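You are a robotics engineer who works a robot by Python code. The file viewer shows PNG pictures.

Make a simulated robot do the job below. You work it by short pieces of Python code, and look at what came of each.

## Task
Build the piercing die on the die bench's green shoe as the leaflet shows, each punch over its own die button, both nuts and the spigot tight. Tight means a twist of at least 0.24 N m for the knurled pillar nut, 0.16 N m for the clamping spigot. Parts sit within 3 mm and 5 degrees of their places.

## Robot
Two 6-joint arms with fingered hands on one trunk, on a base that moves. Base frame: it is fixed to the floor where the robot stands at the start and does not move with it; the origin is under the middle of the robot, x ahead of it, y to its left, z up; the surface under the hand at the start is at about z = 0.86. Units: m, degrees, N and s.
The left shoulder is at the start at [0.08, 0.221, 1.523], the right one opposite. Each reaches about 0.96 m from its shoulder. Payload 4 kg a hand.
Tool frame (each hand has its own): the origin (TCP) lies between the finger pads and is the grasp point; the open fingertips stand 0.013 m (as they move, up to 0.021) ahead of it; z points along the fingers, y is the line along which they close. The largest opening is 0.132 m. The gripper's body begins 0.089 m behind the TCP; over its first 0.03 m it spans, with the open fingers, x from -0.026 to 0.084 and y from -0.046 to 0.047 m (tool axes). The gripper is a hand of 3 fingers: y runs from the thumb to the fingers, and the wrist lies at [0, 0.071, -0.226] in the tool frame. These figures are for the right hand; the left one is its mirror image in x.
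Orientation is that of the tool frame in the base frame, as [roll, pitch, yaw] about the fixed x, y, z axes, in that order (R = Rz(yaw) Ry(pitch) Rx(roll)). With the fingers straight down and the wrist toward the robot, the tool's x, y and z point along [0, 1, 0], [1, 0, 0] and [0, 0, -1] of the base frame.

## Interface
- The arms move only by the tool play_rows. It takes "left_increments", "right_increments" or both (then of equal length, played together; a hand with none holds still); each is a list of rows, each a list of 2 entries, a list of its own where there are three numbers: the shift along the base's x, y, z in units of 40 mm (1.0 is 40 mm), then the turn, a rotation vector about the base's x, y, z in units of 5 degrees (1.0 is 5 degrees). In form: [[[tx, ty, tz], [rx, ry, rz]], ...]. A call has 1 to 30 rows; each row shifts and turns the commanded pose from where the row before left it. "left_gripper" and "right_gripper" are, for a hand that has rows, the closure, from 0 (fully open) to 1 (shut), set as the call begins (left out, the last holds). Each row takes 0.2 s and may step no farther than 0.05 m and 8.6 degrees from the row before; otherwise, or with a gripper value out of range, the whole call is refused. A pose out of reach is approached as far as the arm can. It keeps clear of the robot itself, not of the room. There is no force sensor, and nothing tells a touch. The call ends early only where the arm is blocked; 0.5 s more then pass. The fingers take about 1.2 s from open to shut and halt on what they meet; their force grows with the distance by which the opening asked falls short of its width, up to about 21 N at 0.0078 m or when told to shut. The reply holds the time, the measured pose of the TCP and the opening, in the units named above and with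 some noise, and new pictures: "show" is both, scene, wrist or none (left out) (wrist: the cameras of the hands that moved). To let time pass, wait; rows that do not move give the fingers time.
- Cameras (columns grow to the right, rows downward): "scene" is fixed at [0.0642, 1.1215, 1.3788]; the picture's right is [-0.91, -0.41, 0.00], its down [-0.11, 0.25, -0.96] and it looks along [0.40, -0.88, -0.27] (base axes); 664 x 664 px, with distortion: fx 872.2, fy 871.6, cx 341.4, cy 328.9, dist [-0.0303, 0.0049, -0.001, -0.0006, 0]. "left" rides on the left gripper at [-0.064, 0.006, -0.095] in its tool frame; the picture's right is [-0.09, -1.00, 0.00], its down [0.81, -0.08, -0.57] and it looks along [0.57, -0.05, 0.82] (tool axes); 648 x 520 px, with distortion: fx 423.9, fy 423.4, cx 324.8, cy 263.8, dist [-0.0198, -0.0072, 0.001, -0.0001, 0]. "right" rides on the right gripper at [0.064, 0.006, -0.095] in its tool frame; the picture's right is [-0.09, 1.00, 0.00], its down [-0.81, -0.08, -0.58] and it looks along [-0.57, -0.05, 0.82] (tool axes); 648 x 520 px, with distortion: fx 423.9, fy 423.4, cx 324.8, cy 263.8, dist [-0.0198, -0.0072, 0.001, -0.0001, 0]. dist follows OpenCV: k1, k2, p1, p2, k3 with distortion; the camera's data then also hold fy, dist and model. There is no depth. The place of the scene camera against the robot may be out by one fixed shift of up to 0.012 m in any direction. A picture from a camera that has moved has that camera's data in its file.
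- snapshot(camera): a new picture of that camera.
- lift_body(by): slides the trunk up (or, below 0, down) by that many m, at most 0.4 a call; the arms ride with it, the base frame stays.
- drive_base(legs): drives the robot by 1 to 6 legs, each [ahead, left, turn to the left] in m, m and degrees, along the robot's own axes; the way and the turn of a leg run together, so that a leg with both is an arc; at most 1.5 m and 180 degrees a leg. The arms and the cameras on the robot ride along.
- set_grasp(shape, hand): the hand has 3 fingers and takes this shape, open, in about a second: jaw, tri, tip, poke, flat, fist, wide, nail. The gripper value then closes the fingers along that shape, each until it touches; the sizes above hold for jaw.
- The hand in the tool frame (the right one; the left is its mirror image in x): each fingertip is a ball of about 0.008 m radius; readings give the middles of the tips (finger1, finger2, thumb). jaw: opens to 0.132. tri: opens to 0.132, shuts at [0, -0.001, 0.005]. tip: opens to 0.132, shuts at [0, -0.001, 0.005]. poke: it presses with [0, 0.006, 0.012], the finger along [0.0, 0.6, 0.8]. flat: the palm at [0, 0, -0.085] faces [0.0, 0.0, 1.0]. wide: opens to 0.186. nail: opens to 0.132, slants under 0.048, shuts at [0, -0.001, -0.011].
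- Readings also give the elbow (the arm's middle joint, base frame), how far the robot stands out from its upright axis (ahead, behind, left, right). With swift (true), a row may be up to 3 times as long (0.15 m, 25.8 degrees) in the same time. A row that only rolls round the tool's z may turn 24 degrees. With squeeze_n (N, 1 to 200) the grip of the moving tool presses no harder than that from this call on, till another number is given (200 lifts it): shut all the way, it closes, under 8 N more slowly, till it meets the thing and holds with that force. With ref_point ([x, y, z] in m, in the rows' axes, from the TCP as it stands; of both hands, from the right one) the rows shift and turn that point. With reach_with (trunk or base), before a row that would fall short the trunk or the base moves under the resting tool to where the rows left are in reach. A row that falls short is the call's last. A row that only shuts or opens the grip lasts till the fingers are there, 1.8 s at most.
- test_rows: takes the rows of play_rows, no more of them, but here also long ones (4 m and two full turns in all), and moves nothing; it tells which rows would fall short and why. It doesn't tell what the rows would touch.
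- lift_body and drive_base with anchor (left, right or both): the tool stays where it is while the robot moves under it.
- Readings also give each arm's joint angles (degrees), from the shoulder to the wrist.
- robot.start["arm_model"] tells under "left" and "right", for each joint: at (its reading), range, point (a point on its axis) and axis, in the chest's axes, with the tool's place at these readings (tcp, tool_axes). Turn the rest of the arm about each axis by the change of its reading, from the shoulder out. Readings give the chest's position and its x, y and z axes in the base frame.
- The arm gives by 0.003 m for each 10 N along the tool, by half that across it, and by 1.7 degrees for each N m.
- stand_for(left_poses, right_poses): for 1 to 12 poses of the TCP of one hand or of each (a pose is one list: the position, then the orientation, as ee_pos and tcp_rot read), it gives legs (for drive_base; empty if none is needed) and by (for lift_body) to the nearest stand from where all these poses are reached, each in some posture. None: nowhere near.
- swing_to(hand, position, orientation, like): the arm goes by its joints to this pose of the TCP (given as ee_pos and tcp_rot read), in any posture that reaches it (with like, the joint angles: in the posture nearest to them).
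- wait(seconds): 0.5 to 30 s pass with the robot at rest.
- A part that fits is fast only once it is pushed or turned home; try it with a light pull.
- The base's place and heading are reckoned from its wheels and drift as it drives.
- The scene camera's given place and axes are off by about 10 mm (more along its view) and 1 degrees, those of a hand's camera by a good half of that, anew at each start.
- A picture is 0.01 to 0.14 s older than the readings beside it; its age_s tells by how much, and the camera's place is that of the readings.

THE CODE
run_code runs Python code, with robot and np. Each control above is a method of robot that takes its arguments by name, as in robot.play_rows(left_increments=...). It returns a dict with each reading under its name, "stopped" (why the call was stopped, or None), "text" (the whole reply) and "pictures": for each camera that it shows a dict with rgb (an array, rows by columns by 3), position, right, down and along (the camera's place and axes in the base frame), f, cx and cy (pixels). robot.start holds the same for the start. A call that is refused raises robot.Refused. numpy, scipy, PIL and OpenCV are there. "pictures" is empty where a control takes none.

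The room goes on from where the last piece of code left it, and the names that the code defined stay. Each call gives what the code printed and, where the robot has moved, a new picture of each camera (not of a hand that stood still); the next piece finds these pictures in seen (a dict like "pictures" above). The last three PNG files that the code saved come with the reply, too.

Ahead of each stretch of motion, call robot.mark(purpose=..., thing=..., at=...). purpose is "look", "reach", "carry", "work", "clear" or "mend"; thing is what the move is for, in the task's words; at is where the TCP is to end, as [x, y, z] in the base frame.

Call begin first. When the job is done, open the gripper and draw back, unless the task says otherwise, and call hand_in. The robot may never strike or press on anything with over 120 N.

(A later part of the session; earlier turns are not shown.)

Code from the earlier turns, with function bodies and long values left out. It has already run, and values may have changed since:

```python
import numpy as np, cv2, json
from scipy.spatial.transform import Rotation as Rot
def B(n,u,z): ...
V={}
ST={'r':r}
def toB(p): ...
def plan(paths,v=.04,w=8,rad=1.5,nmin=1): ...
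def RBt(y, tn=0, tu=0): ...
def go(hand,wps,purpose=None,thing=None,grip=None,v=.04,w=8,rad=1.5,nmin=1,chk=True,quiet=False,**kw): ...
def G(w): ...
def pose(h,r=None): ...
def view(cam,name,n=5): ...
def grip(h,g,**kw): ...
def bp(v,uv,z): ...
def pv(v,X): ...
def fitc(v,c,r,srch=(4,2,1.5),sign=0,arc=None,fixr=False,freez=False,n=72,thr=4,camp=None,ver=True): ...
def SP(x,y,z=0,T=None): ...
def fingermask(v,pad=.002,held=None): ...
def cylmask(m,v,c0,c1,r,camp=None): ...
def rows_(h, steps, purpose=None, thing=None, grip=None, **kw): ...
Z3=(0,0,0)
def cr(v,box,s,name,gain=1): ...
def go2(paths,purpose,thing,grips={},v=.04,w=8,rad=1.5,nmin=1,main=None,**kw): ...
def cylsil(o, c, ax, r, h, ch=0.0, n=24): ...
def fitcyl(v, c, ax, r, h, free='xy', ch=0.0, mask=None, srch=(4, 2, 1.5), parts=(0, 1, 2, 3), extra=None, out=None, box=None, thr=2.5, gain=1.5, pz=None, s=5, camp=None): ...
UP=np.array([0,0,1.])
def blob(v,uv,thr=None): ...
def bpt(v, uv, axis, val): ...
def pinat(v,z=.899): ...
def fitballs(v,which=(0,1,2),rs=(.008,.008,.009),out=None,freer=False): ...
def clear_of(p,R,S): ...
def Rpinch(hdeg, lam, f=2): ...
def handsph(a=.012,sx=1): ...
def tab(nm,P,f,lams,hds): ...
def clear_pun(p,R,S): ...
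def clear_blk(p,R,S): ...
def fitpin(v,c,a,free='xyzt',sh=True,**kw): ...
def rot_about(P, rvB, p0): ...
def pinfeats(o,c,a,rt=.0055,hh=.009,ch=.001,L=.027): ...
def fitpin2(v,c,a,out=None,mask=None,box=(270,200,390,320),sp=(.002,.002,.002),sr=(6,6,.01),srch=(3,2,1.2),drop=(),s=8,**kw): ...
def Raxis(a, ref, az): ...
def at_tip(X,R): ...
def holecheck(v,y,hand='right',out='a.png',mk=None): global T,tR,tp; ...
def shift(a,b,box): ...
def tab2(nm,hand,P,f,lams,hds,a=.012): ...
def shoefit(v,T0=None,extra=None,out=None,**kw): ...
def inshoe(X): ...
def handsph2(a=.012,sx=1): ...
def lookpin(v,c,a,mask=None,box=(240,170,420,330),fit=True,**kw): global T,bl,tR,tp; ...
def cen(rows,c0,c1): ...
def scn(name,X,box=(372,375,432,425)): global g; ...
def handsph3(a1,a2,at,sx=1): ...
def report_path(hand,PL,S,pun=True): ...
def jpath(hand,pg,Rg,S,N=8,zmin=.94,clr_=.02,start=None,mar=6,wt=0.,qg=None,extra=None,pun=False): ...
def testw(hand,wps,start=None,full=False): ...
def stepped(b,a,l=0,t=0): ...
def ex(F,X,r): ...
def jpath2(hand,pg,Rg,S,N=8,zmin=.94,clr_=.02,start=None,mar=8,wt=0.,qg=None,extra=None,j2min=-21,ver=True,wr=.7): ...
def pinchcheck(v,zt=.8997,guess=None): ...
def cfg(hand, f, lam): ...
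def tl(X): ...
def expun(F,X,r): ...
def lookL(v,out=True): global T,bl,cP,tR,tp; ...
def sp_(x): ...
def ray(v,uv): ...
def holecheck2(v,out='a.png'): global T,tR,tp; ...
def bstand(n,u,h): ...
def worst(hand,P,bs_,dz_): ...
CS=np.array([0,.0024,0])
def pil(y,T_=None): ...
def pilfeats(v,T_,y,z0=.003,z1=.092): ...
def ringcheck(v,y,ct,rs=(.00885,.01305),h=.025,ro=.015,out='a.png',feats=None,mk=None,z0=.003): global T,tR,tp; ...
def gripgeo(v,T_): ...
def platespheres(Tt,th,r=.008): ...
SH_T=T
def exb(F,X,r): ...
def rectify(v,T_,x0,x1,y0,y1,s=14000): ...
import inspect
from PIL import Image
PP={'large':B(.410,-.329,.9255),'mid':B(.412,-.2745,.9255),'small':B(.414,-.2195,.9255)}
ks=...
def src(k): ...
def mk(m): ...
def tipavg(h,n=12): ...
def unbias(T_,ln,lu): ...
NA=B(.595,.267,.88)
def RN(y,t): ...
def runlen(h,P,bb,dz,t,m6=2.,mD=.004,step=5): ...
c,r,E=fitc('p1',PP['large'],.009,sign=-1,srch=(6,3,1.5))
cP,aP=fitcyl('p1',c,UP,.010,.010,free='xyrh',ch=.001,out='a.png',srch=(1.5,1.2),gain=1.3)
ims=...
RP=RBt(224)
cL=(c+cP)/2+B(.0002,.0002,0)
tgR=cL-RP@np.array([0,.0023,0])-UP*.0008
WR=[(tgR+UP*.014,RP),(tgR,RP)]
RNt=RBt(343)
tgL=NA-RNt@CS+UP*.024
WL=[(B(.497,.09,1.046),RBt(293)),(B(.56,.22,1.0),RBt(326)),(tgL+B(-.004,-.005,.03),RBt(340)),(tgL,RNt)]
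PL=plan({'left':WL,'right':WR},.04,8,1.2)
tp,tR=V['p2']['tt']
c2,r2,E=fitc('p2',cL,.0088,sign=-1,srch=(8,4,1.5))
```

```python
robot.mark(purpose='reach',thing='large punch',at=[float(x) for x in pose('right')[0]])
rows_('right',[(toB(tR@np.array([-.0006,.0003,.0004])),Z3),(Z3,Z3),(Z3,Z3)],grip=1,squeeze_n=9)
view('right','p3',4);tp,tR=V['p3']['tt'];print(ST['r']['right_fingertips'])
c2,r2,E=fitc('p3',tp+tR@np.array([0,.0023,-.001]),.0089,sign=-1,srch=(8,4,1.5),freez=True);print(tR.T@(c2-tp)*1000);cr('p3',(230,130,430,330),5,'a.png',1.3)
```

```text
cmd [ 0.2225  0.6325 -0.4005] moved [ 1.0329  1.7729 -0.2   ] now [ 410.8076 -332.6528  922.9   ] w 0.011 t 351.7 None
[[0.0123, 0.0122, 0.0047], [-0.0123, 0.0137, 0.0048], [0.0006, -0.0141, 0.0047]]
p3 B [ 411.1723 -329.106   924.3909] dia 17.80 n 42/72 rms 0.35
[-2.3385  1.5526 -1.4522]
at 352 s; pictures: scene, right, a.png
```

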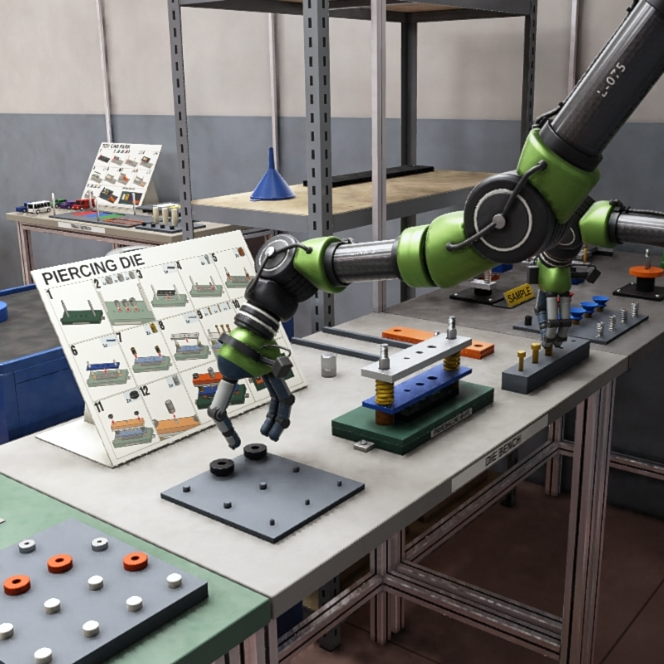

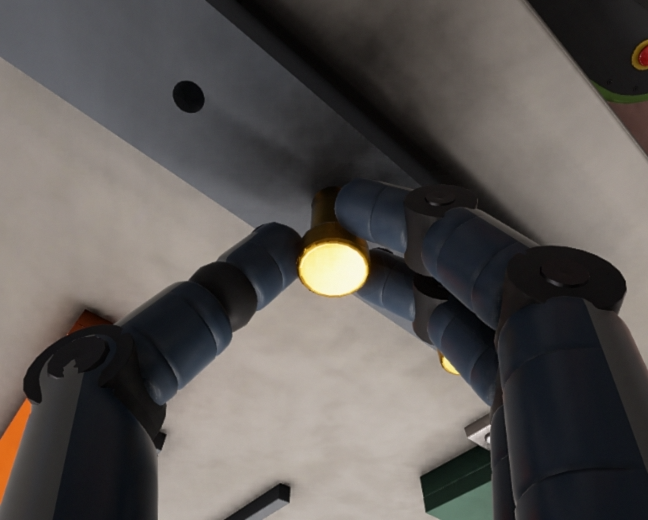

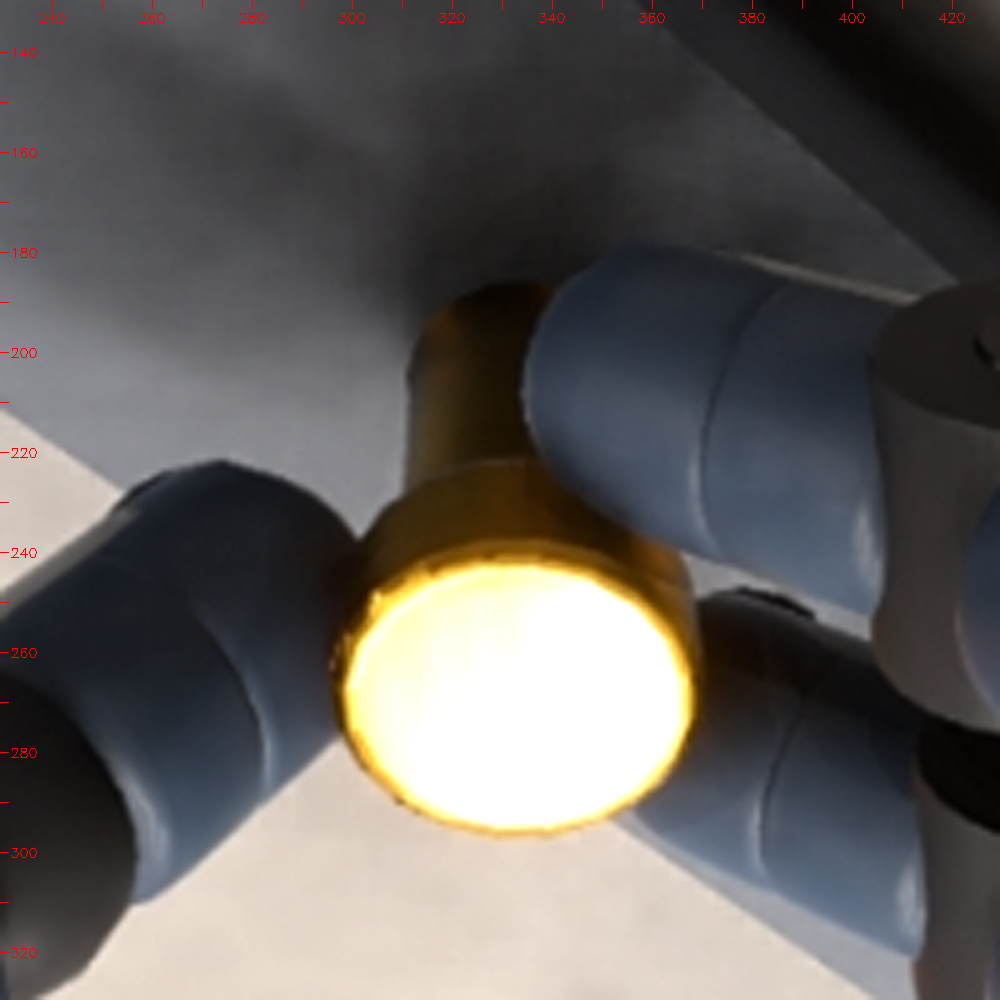

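```python
dx=toB(tR@np.array([-.0008,0,0]))
rows_('right',[(dx+[0,0,.002],Z3)]+[((0,0,z),Z3) for z in(.005,.008,.012,.016,.018,.010)],'carry','large punch')
view('right','p4',5);tp,tR=V['p4']['tt'];print(ST['r']['right_fingertips'])
c2,r2,E=fitc('p4',tp+tR@np.array([-.002,.0016,-.001]),.0089,sign=-1,srch=(8,4,1.5),freez=True);print(tR.T@(c2-tp)*1000);cr('p4',(250,130,420,320),5,'a.png',1.5)
view('scene','S66',12);cr('S66',(510,280,590,360),12,'b.png',1.3)
```

```text
cmd [ 0.575   0.5562 70.9993] moved [ 0.7758  1.0992 70.3   ] now [ 411.5833 -331.5537  993.2   ] w 0.0115 t 353.6 None
[[0.0131, 0.0112, 0.0045], [-0.0123, 0.0137, 0.0048], [0.0006, -0.0141, 0.0047]]
p4 B [ 410.0801 -328.697   995.7009] dia 17.80 n 44/72 rms 0.38
[-1.351   2.2983 -3.5551]
at 354 s; pictures: scene, right, a.png, b.png
```

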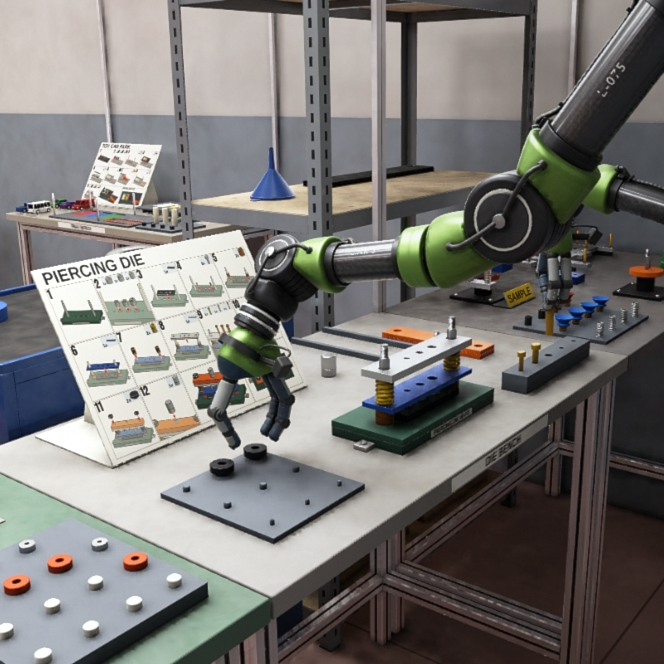

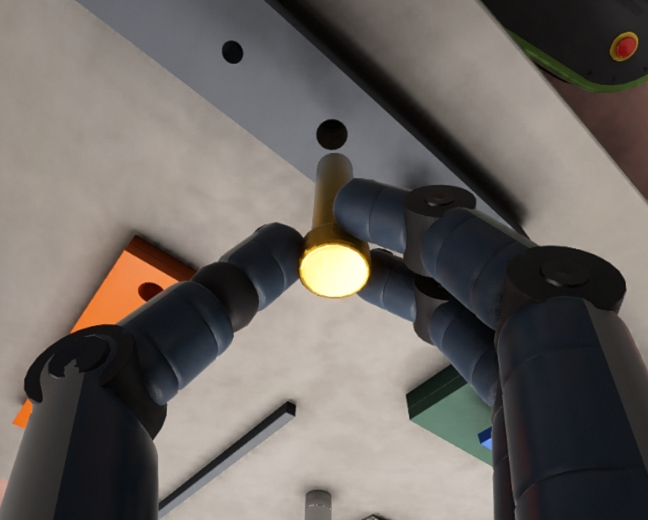

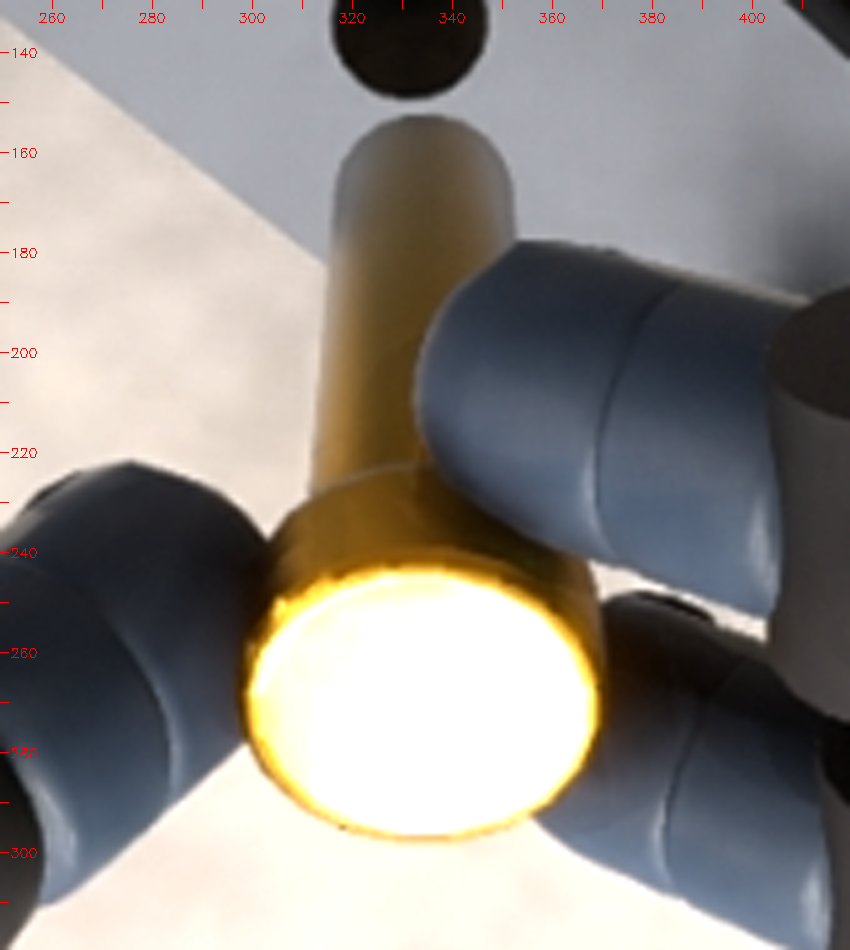

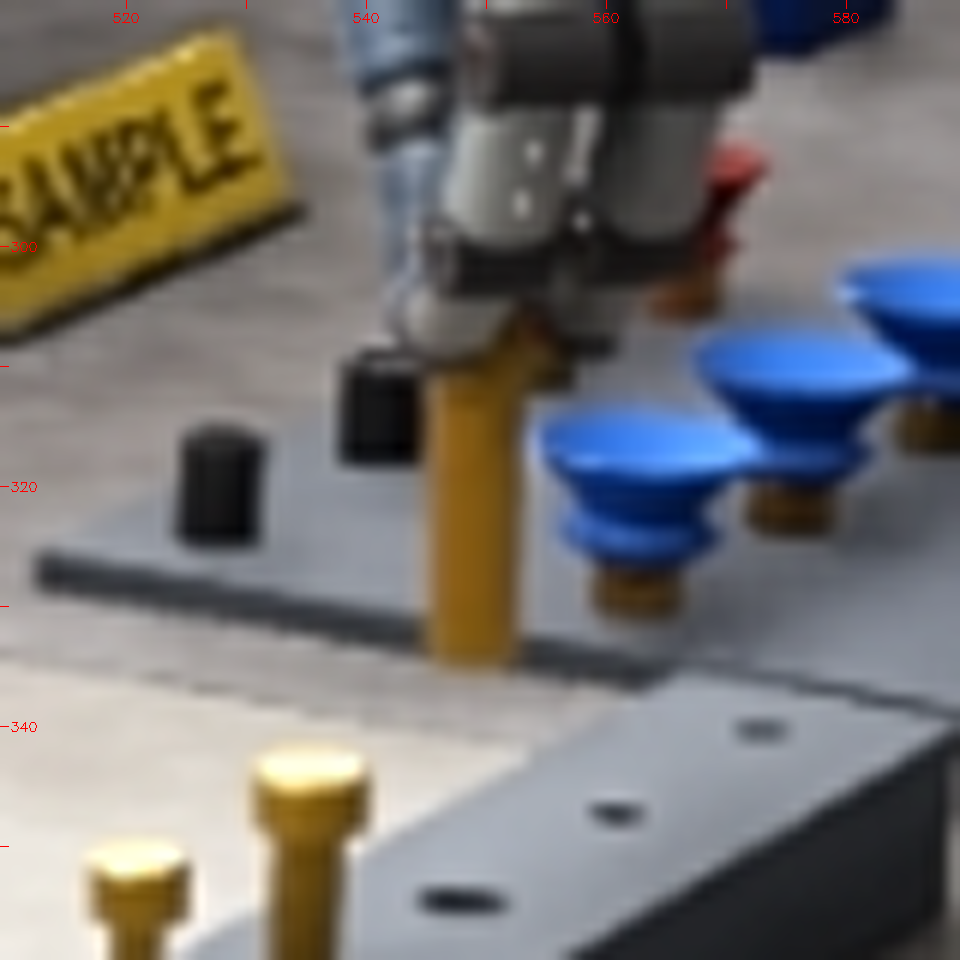

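```python
hb,rh,_=fitc('p4',bp('p4',(331.5,134),.8905),.0076,sign=1,srch=(4,2,1.5))
print('hole in scene model',pv('S66',hb[None]))
tp,tR=V['p4']['tt']
for L in(.058,.061,.064):
    g=bp('p4',(334.5,169),tp[2]-L);ct_,r_,E=fitc('p4',g,.007,arc=(185,355),srch=(4,2,1.5),thr=2);print(L,'tip tool',tR.T@(ct_-tp)*1000,'scene',pv('S66',ct_[None]))
```

```text
p4 B [ 408.1073 -330.9019  890.5   ] dia 14.56 n 72/72 rms 0.08
hole in scene model [[551.0837 355.0722]]
p4 B [ 407.183  -330.5211  934.1505] dia 13.72 n 33/72 rms 0.10
0.058 tip tool [ 1.9427  3.0966 57.9972] scene [[552.7181 332.1327]]
p4 B [ 408.1324 -329.732   931.1505] dia 13.99 n 33/72 rms 0.10
0.061 tip tool [ 0.709   3.0072 60.9962] scene [[551.9609 333.7516]]
p4 B [ 409.0817 -328.9429  928.1505] dia 14.26 n 33/72 rms 0.10
0.064 tip tool [-0.5246  2.9179 63.9952] scene [[551.2044 335.369 ]]
at 354 s; pictures: none, as the robot has not moved
```

```python
ZA=.9678
def ALP(y,z=0): return SP(0,y,ZA-.8845+z,SH_T)
def punchpose(head,tip,yaw,P):
    R=RBt(yaw);a=R@(tip-head);Q=Rot.align_vectors([[0,0,-1]],[a/np.linalg.norm(a)])[0].as_matrix();R=Q@R
    return P-R@tip,R
hd=np.array([-.0019,.0022,-.0022]);tip=np.array([.0005,.003,.0615])
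def pspheres(hd,tip,r,a=.014): return np.r_[handsph2(a),[[*(hd+(tip-hd)*w),r] for w in np.linspace(.1,.89,8)]]
pg,Rg=punchpose(hd,tip,252,ALP(-.036,.010));p0,R0_=pose('right');print(toB(pg))
W=[(B(.415,-.27,1.04),RBt(230)),(B(.43,-.13,1.052),RBt(243)),(pg+B(-.02,-.012,.008),Rg),(pg,Rg)]
SPP=pspheres(hd,tip,.007);PL=plan({'right':W},.035,7,1.2);report_path('right',PL,SPP,False)
print([np.round(toB(p+R@tip),3).tolist() for p,R in PL['right']])
if min(clear_of(p,R,SPP)[0] for p,R in PL['right'])>.012:
    go('right',W,'carry','large punch',v=.035,w=7,rad=1.2)
    view('right','p5',5);cr('p5',(230,60,430,320),4.5,'a.png',1.0)
    view('scene','S67',12);cr('S67',(400,290,470,360),14,'b.png',1.1)
```

```text
[ 0.4861 -0.0417  1.0393]
right 11 margins [22, 20, 17, 15, 15, 16, 18, 20, 23, 25, 27, 28] end [ -26.   -0.    0.  114.  -32.  -87. -129.]
pil [198, 189, 171, 148, 122, 95, 71, 44, 24, 24, 39, 43]
zmin [0.931, 0.94, 0.959, 0.974, 0.982, 0.985, 0.988, 0.989, 0.988, 0.985, 0.982, 0.978]
max joint step [7. 4. 0. 4. 2. 4. 2.] j6 [-72. -75. -79. -83. -86. -89. -91. -92. -91. -90. -88. -87.]
[[0.408, -0.33, 0.931], [0.409, -0.317, 0.94], [0.411, -0.292, 0.959], [0.413, -0.263, 0.974], [0.416, -0.231, 0.982], [0.42, -0.196, 0.985], [0.424, -0.162, 0.988], [0.431, -0.129, 0.989], [0.443, -0.097, 0.988], [0.46, -0.067, 0.985], [0.475, -0.045, 0.982], [0.485, -0.039, 0.978]]
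right B [ 0.4877 -0.042   1.041 ] byaw 251.77 z [ 0.0219  0.0285 -0.9994] w 0.0116 [-26.6, -0.3, 0.0, 113.4, -32.1, -86.9, -128.5]
t 356.5 stopped None base [-0.0115, -0.0526, -1.1] chest z 1.5413
  err mm [ 1.595  -0.3105  1.6983] deg [-0.161   0.1422 -0.241 ]
at 356 s; pictures: scene, right, a.png, b.png
```

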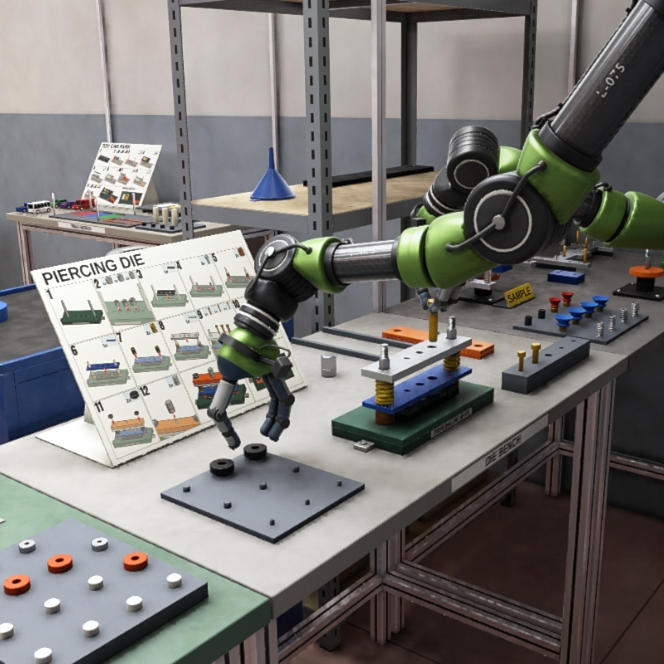

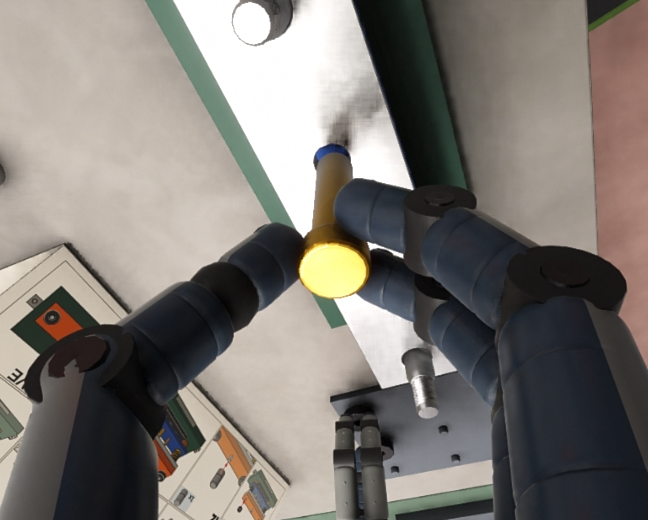

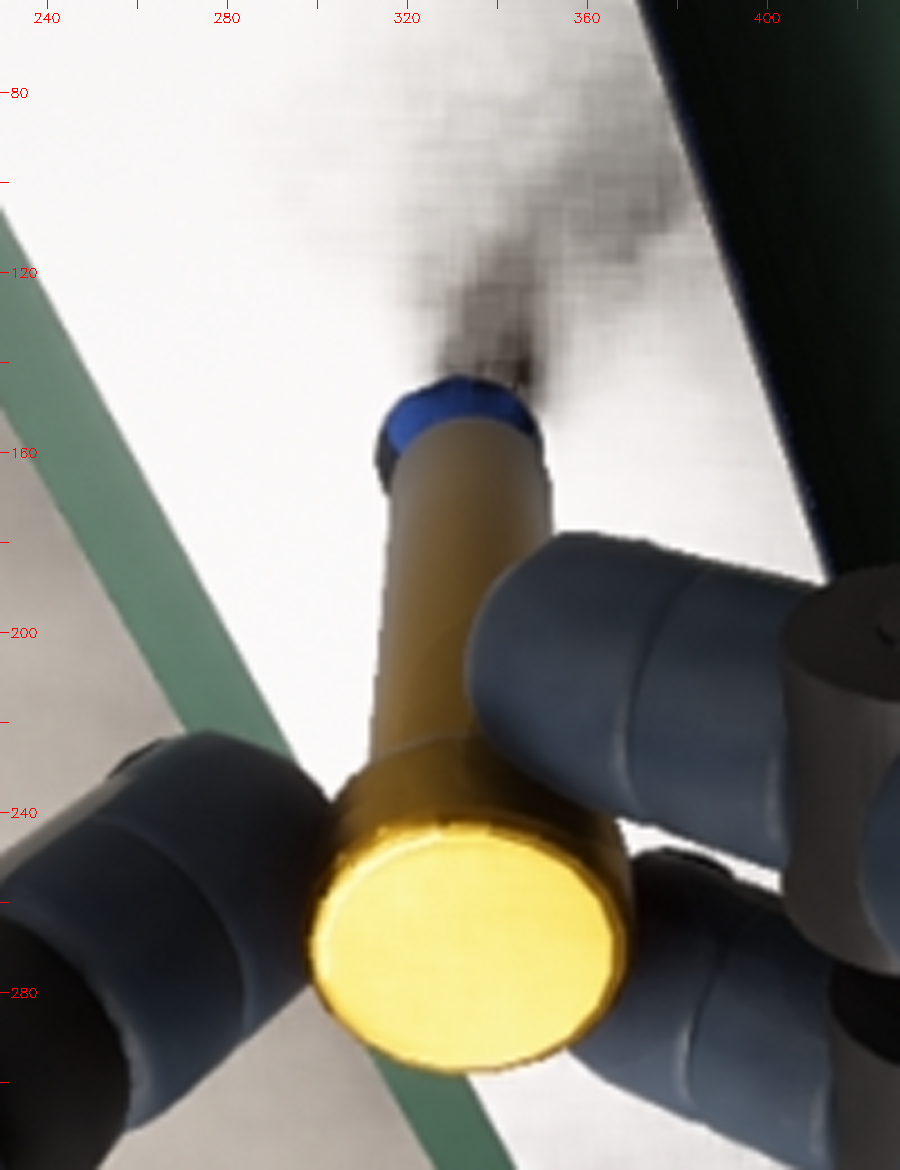

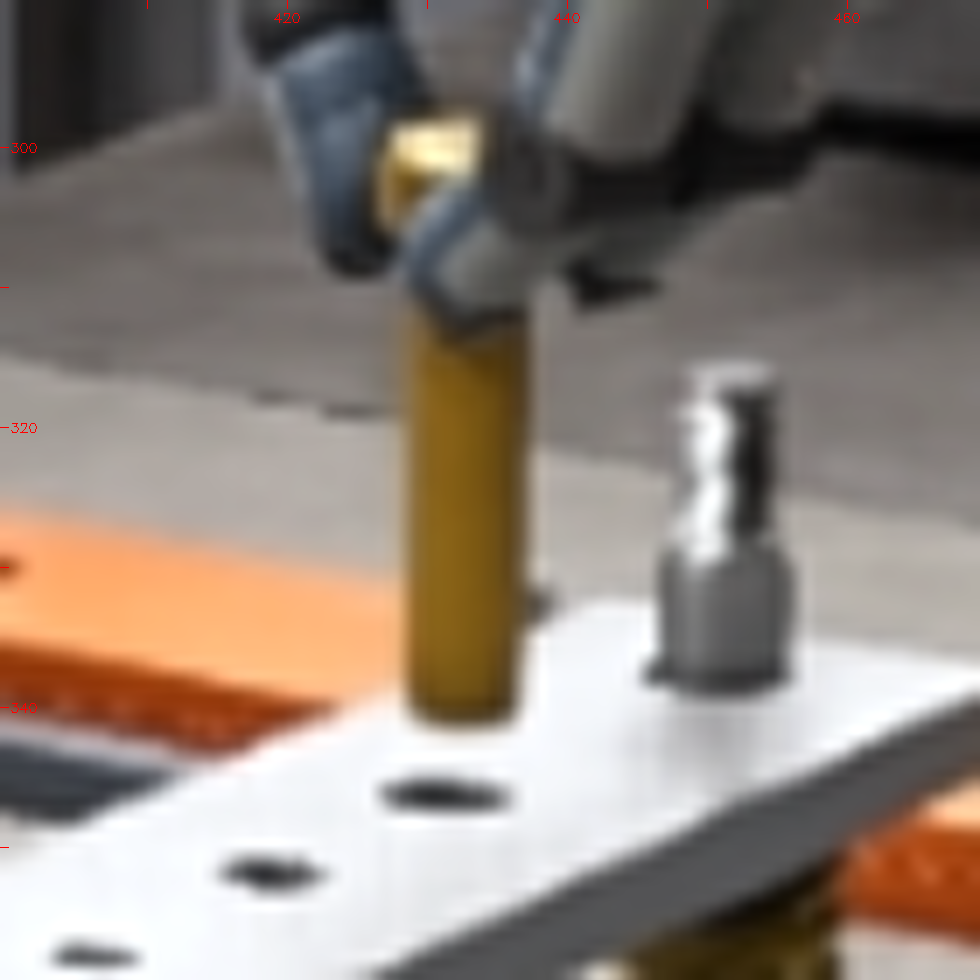

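```python
def prof_center(v,row0,row1,c0,c1,mode):
    im=V[v]['rgb'].astype(float)[row0:row1+1,c0:c1+1]
    if mode=='dark':
        g=im.mean(2);w=np.clip(np.percentile(g,85)-g-12,0,None);return c0+(w.sum(0)*np.arange(w.shape[1])).sum()/w.sum(),row0+(w.sum(1)*np.arange(w.shape[0])).sum()/w.sum()
    out=[]
    for rw in im:
        w=(rw[:,0]-rw[:,2]);w=np.clip(w-max(w[0],w[-1],8),0,None);out.append(c0+(w*np.arange(len(w))).sum()/w.sum())
    return out
print(prof_center('S67',344,349,425,438,'dark'),np.round(prof_center('S67',315,324,426,440,'gold'),2),np.round(prof_center('S67',337,340,426,440,'gold'),2))
print(np.round(V['S67']['rgb'][339:341,426:440].mean((0,2))))
v='p5';tp,tR=V[v]['tt']
ho,rh,_=fitc(v,bp(v,(331.7,160.5),ZA),.0076,sign=1,arc=(160,330),srch=(3,2,1.5));print('vs model',toB(ho-ALP(-.036))*1000,pv('S67',ho[None]))
for L in(.060,.0615,.063):
    g=bp(v,(334.5,169),(tp+tR@[0,.003,L])[2]);ct_,r_,E=fitc(v,g,.007,arc=(200,355),srch=(3,2,1.5),thr=2,ver=False);print(L,'dia %.2f'%(r_*2000),'tip tool',tR.T@(ct_-tp)*1000,'tip-hole',toB(ct_-ho)*1000,'scene d',pv('S67',ct_[None])-pv('S67',ho[None]))
c2,r2,E=fitc(v,tp+tR@hd,.0089,sign=-1,srch=(8,4,1.5),freez=True);print(tR.T@(c2-tp)*1000)
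print('plumb in scene',pv('S67',np.array([ho,ho+UP*.012,ho+UP*.055])))
```

```text
code285:7: RuntimeWarning: invalid value encountered in scalar divide
  w=(rw[:,0]-rw[:,2]);w=np.clip(w-max(w[0],w[-1],8),0,None);out.append(c0+(w*np.arange(len(w))).sum()/w.sum())
(np.float64(431.24581159022244), np.float64(346.3360340565779)) [432.23 432.32 432.37 432.41 432.44 432.44 432.43 432.41 432.39 432.39] [   nan    nan 431.88 432.18]
[200. 206. 192. 107.  68.  62.  60.  58.  55.  52.  84. 185. 228. 227.]
p5 B [487.5397 -38.7754 967.8   ] dia 15.60 n 32/72 rms 0.25
vs model [3.0275 0.5016 0.    ] [[431.6884 346.6093]]
0.06 dia 13.80 tip tool [ 1.4223  3.0788 59.9507] tip-hole [-1.9304 -1.9027 13.2096] scene d [[ 1.785  -8.0883]]
0.0615 dia 13.94 tip tool [ 0.7992  3.0339 61.4724] tip-hole [-1.6596 -1.2819 11.7105] scene d [[ 1.423  -7.1127]]
0.063 dia 14.07 tip tool [ 0.1761  2.989  62.9941] tip-hole [-1.3889 -0.661  10.2115] scene d [[ 1.0609 -6.1373]]
p5 B [ 486.584   -40.2949 1044.7461] dia 17.80 n 56/72 rms 0.31
[-1.4109  1.517  -3.7123]
plumb in scene [[431.6884 346.6093]
 [431.7909 339.3495]
 [432.1584 313.0463]]
at 356 s; pictures: none, as the robot has not moved
```

```python
rows_('right',[((.0012,.0007,-.003),Z3),((.0003,.0002,-.003),Z3),((0,0,-.001),Z3)],'carry','large punch')
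def punchcheck(v,sv,y,rp,rh,L,box=None,tipy=.003,tipx=.0005):
    view('right',v,5);view('scene',sv,12);tp,tR=V[v]['tt']
    m=fingermask(v);cylmask(m,v,tp+tR@hd,tp+tR@[tipx,tipy,L],rp+.0008)
    g=tp+tR@[tipx,tipy,L];uv=pv(v,g[None])[0].astype(int);cr(v,(uv[0]-35,uv[1]-40,uv[0]+35,uv[1]+30),13,'a.png',1.0)
    u=pv(sv,ALP(y)[None])[0].astype(int);cr(sv,(u[0]-20,u[1]-32,u[0]+20,u[1]+8),22,'b.png',1.0)
    return tp,tR
tp,tR=punchcheck('p6','S68',-.036,.007,.0076,.0625)
```

```text
cmd [ 1.5  0.9 -7. ] moved [ 1.4052  1.0371 -6.6   ] now [ 487.8425  -42.0645 1034.7   ] w 0.0116 t 357.3 None
at 357 s; pictures: scene, right, a.png, b.png
```

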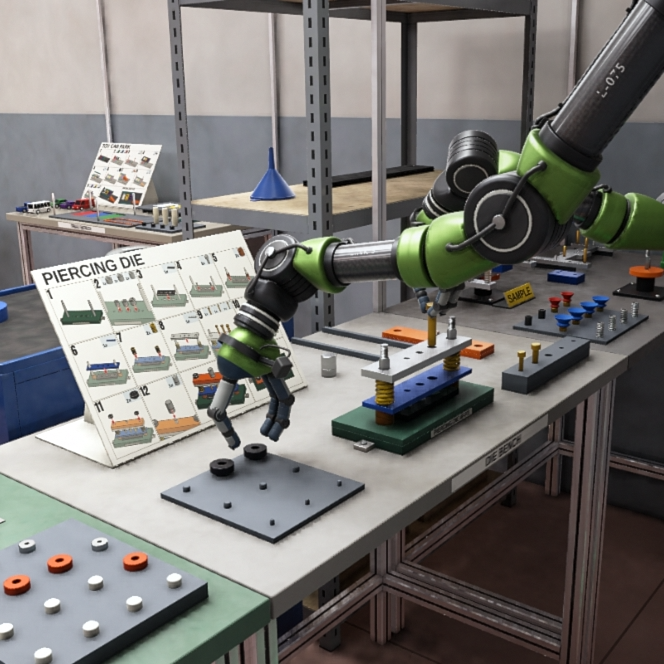

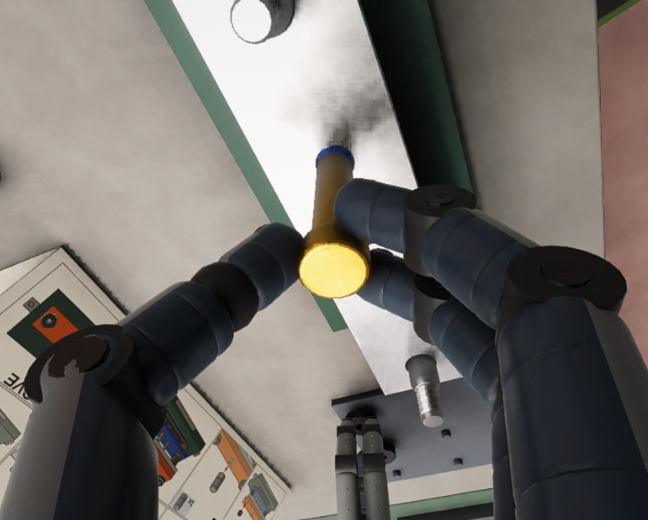

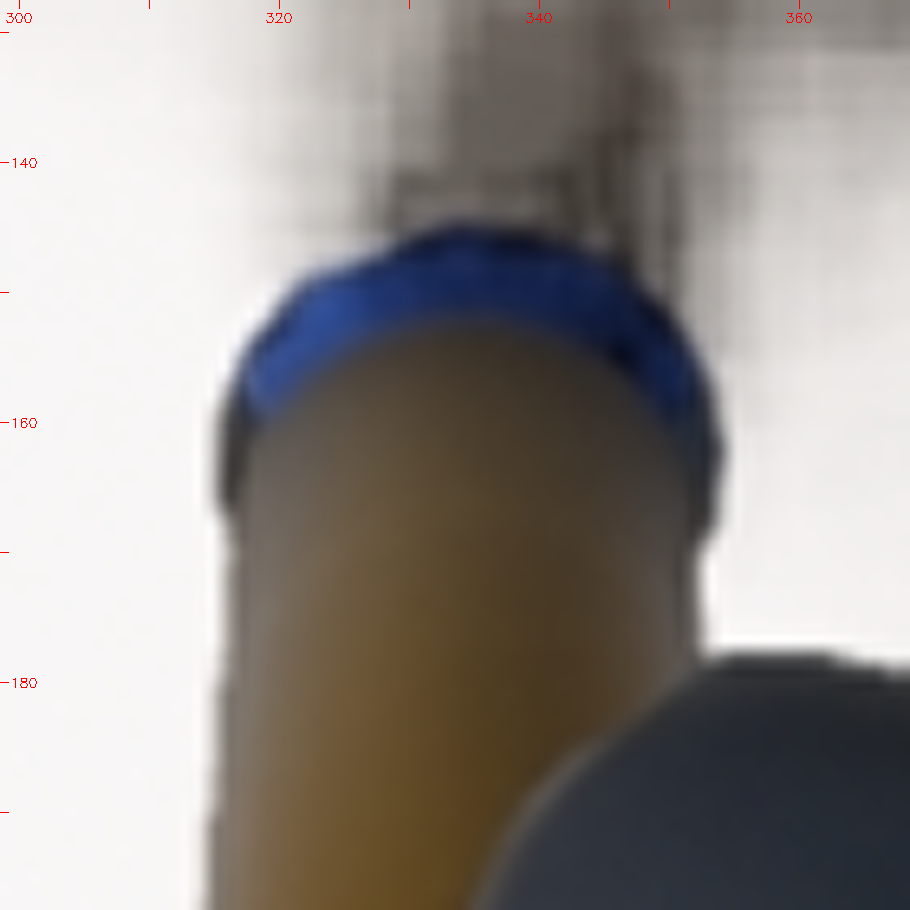

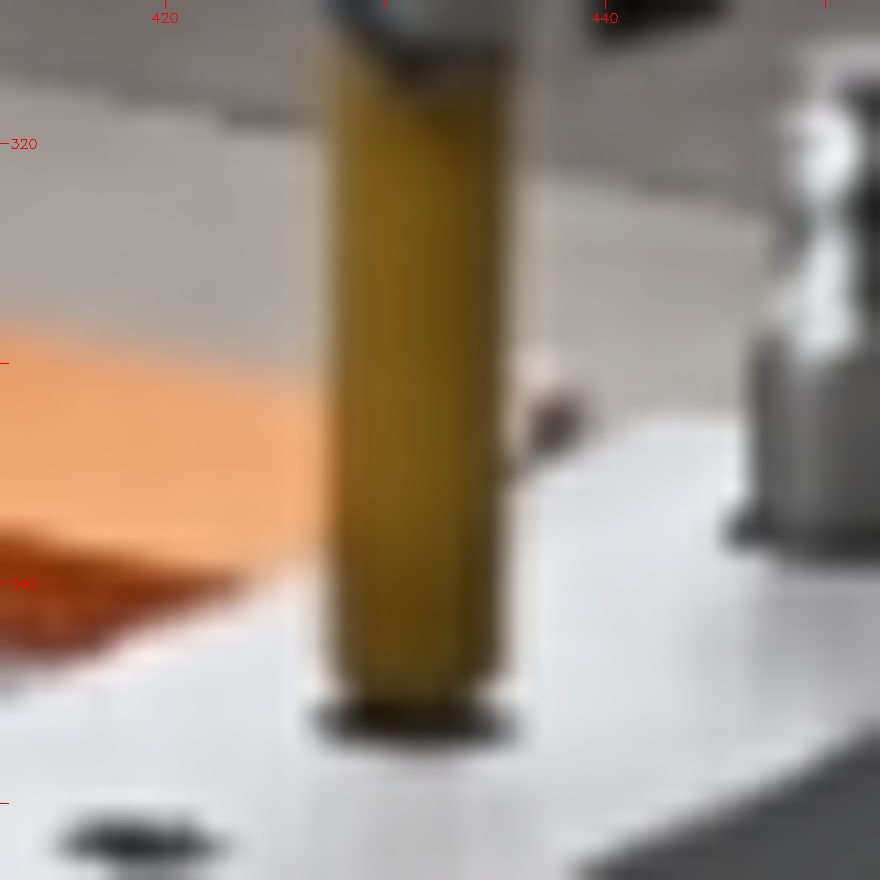

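```python
rows_('right',[((0,0,-z),Z3) for z in(.002,.002,.002,.003,.003)],'carry','large punch')
view('right','p7',4);tp,tR=V['p7']['tt']
c2,r2,E=fitc('p7',tp+tR@hd,.0089,sign=-1,srch=(8,4,1.5),freez=True);print(tR.T@(c2-tp)*1000);cr('p7',(250,130,420,320),5,'a.png',1.0)
view('scene','S69',8);cr('S69',(400,300,470,390),11,'b.png',1.1)
```

```text
cmd [  0.   0. -12.] moved [ -0.164    0.2704 -11.4   ] now [ 487.6786  -41.7942 1023.3   ] w 0.0116 t 358.7 None
p7 B [ 488.67    -38.3285 1026.5403] dia 17.80 n 59/72 rms 0.32
[-1.3745  1.5236 -3.6861]
at 359 s; pictures: scene, right, a.png, b.png
```

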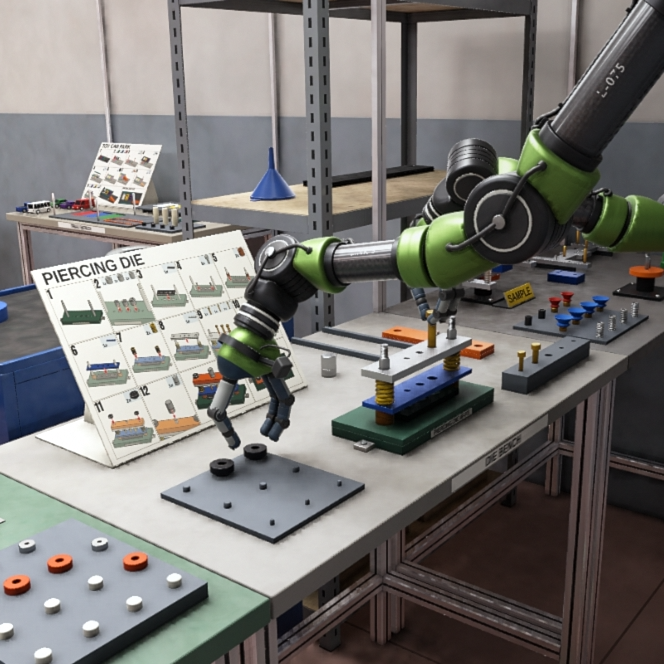

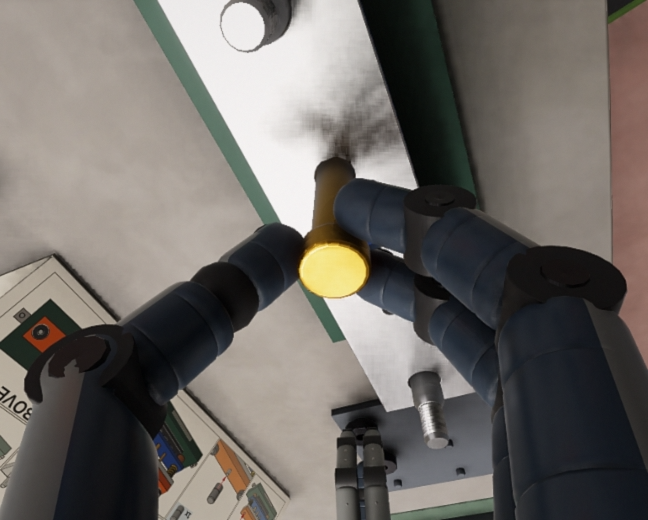

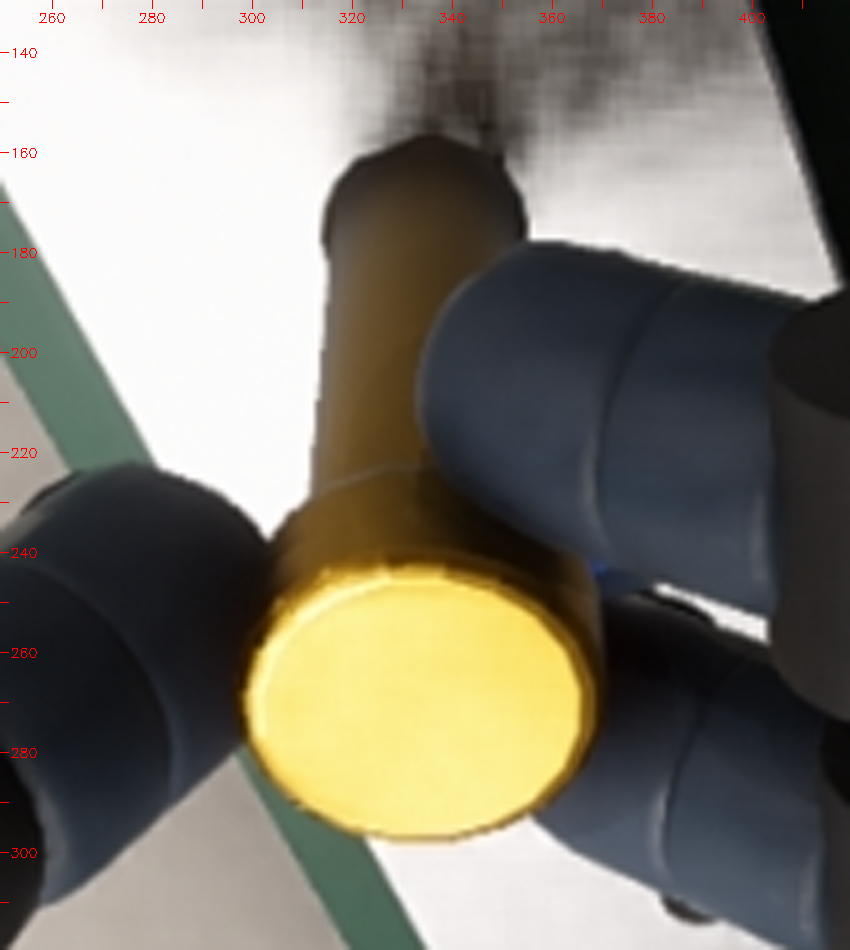

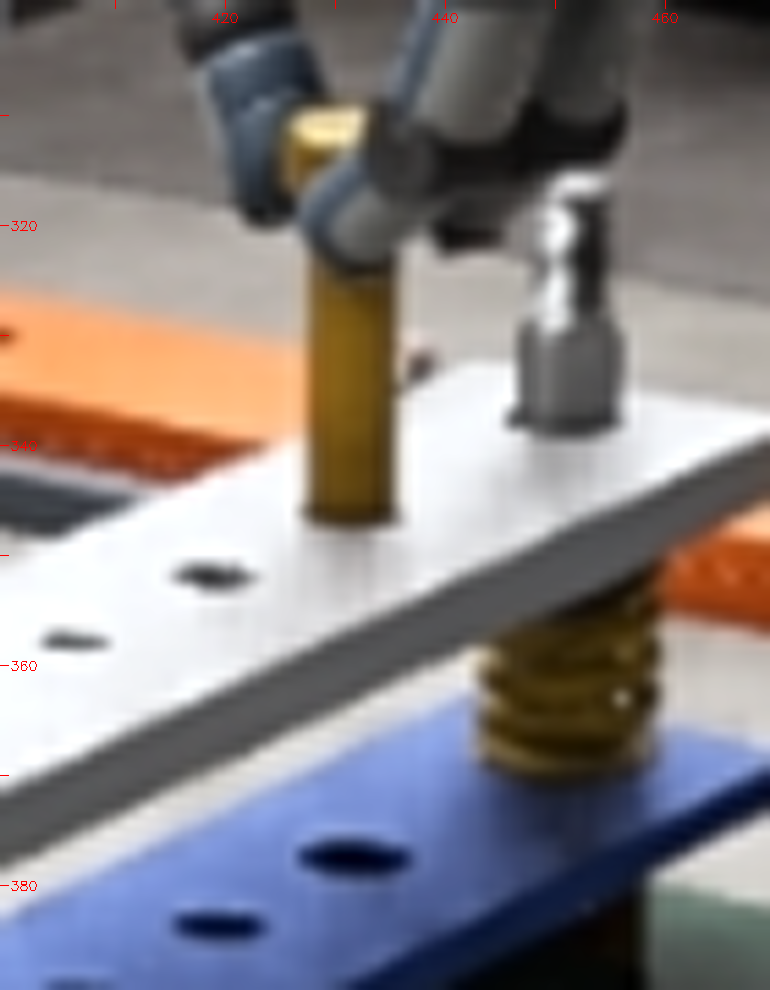

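```python
rows_('right',[((0,0,-z),Z3) for z in(.004,.007,.009,.009,.006,.003)],'carry','large punch')
view('right','p8',4);tp,tR=V['p8']['tt'];print(toB(tp))
c2,r2,E=fitc('p8',tp+tR@hd,.0089,sign=-1,srch=(8,4,1.5),freez=True);print(tR.T@(c2-tp)*1000)
view('scene','S70',10);cr('S70',(400,320,470,390),14,'b.png',1.2)
```

```text
cmd [  0.   0. -38.] moved [ -0.3058   0.4433 -38.7   ] now [487.3728 -41.3509 984.6   ] w 0.0108 t 360.2 None
[ 0.4879 -0.0399  0.9854]
p8 B [486.861  -38.1188 988.8099] dia 17.80 n 53/72 rms 0.37
[-1.5173  1.5516 -3.3477]
at 360 s; pictures: scene, right, b.png
```

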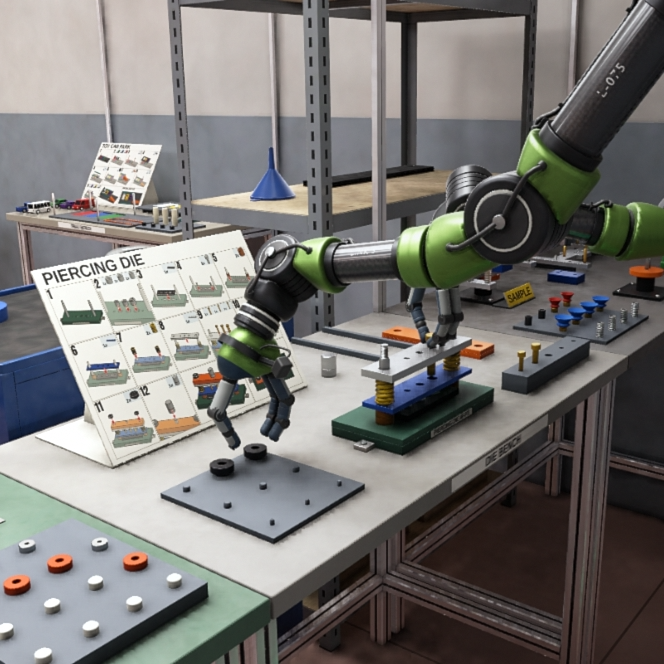

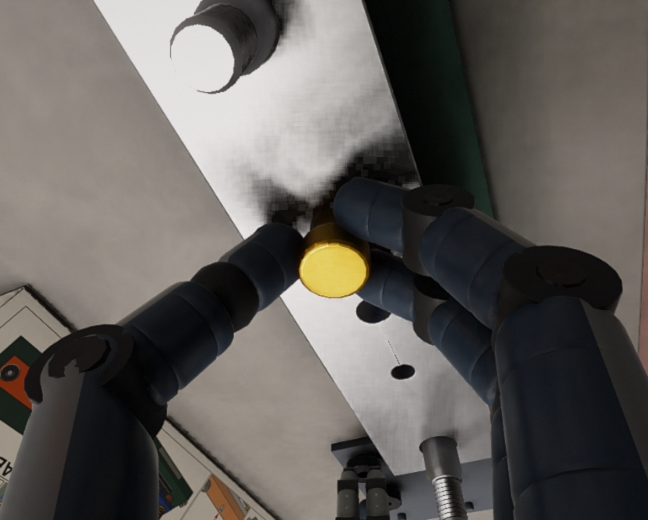

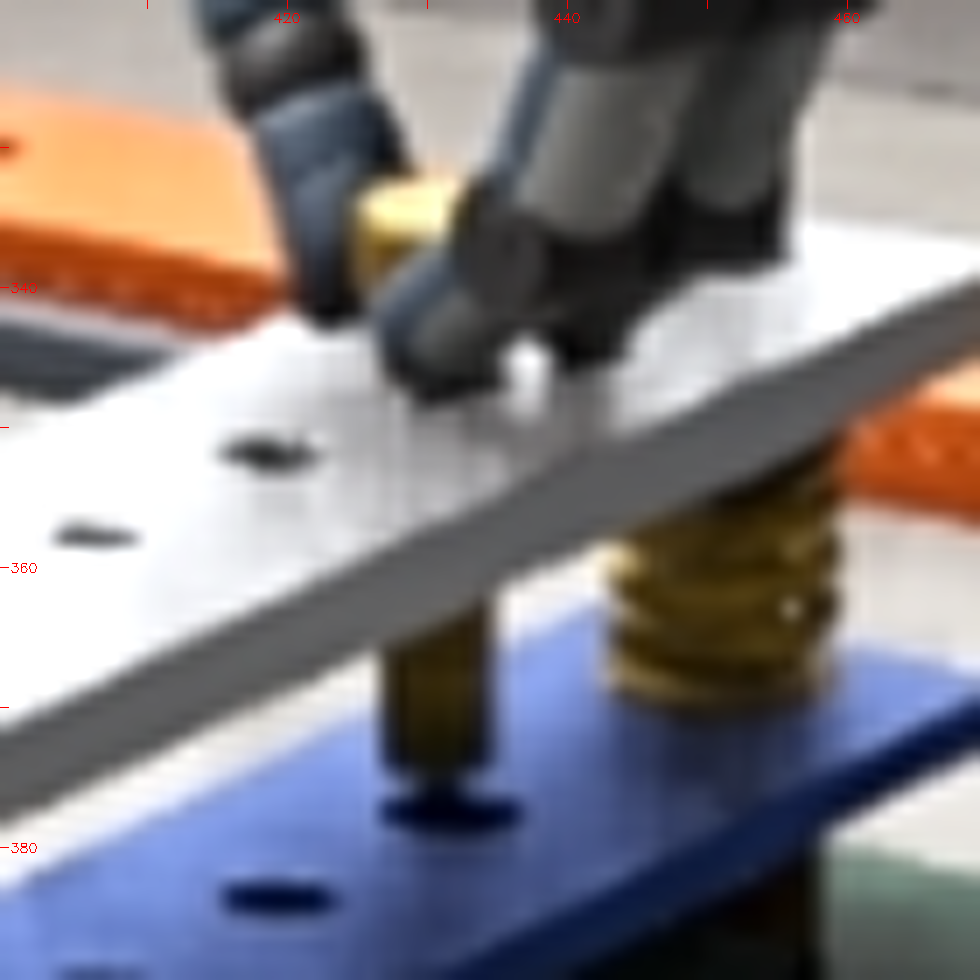

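```python
rv=np.array([-.6,.8,0])*1.4;P=ALP(-.036,-.006);p0,_=pose('right');d=rot_about(P,rv,p0)+[-.0002,-.0001,-.0015];print(d)
rows_('right',[(d*.6,rv*.6),(d*.4,rv*.4),(Z3,Z3)],'carry','large punch')
view('scene','S71',10);cr('S71',(400,320,470,390),14,'a.png',1.2)
```

```text
[ 0.0003  0.0002 -0.0016]
cmd [ 0.2613  0.246  -1.5642] moved [ 0.2482  0.2615 -0.3   ] now [487.621  -41.0894 984.3   ] w 0.0105 t 361.2 None
at 361 s; pictures: scene, a.png
```

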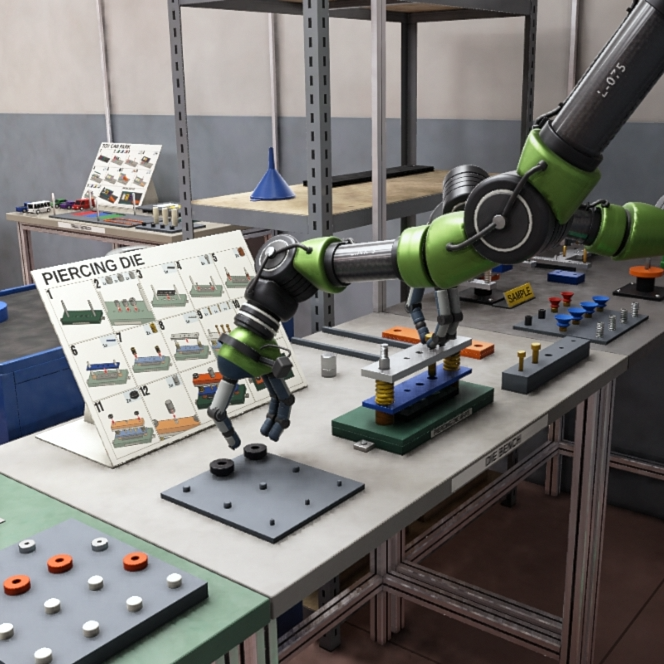

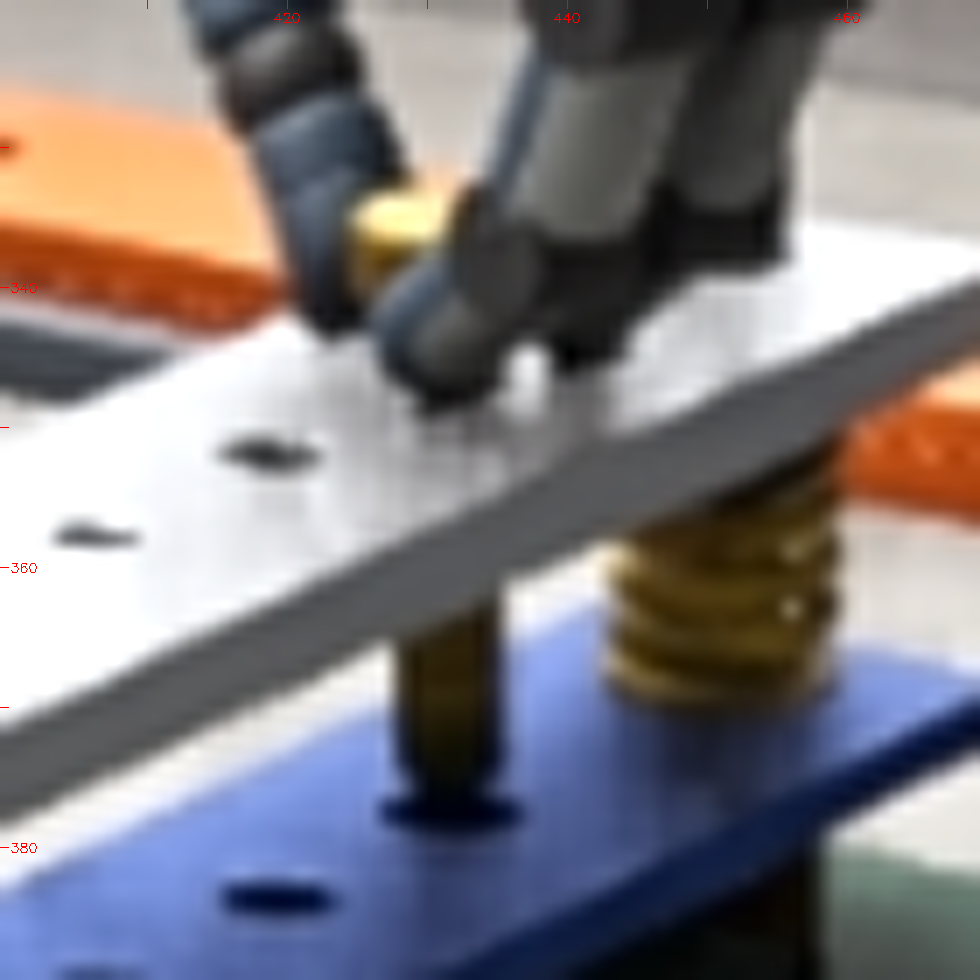

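```python
robot.mark(purpose='clear',thing='large punch',at=[float(x) for x in pose('right')[0]])
grip('right',G(.026))
view('right','p9',4);tp,tR=V['p9']['tt']
g=ALP(-.036,.010);c2,r2,E=fitc('p9',g,.0089,sign=-1,srch=(10,5,1.5),freez=True);print(toB(c2-g)*1000)
view('scene','S72',10);cr('S72',(400,320,470,390),14,'a.png',1.2)
```

```text
w 0.0258 [[0.012, 0.0208, 0.0044], [-0.0121, 0.0208, 0.0056], [0.0, -0.0209, 0.0041]] None 363.3
p9 B [479.7954 -46.3821 990.0232] dia 17.80 n 14/72 rms 0.38
[-4.7169 -7.1051 12.2232]
at 363 s; pictures: scene, right, a.png
```

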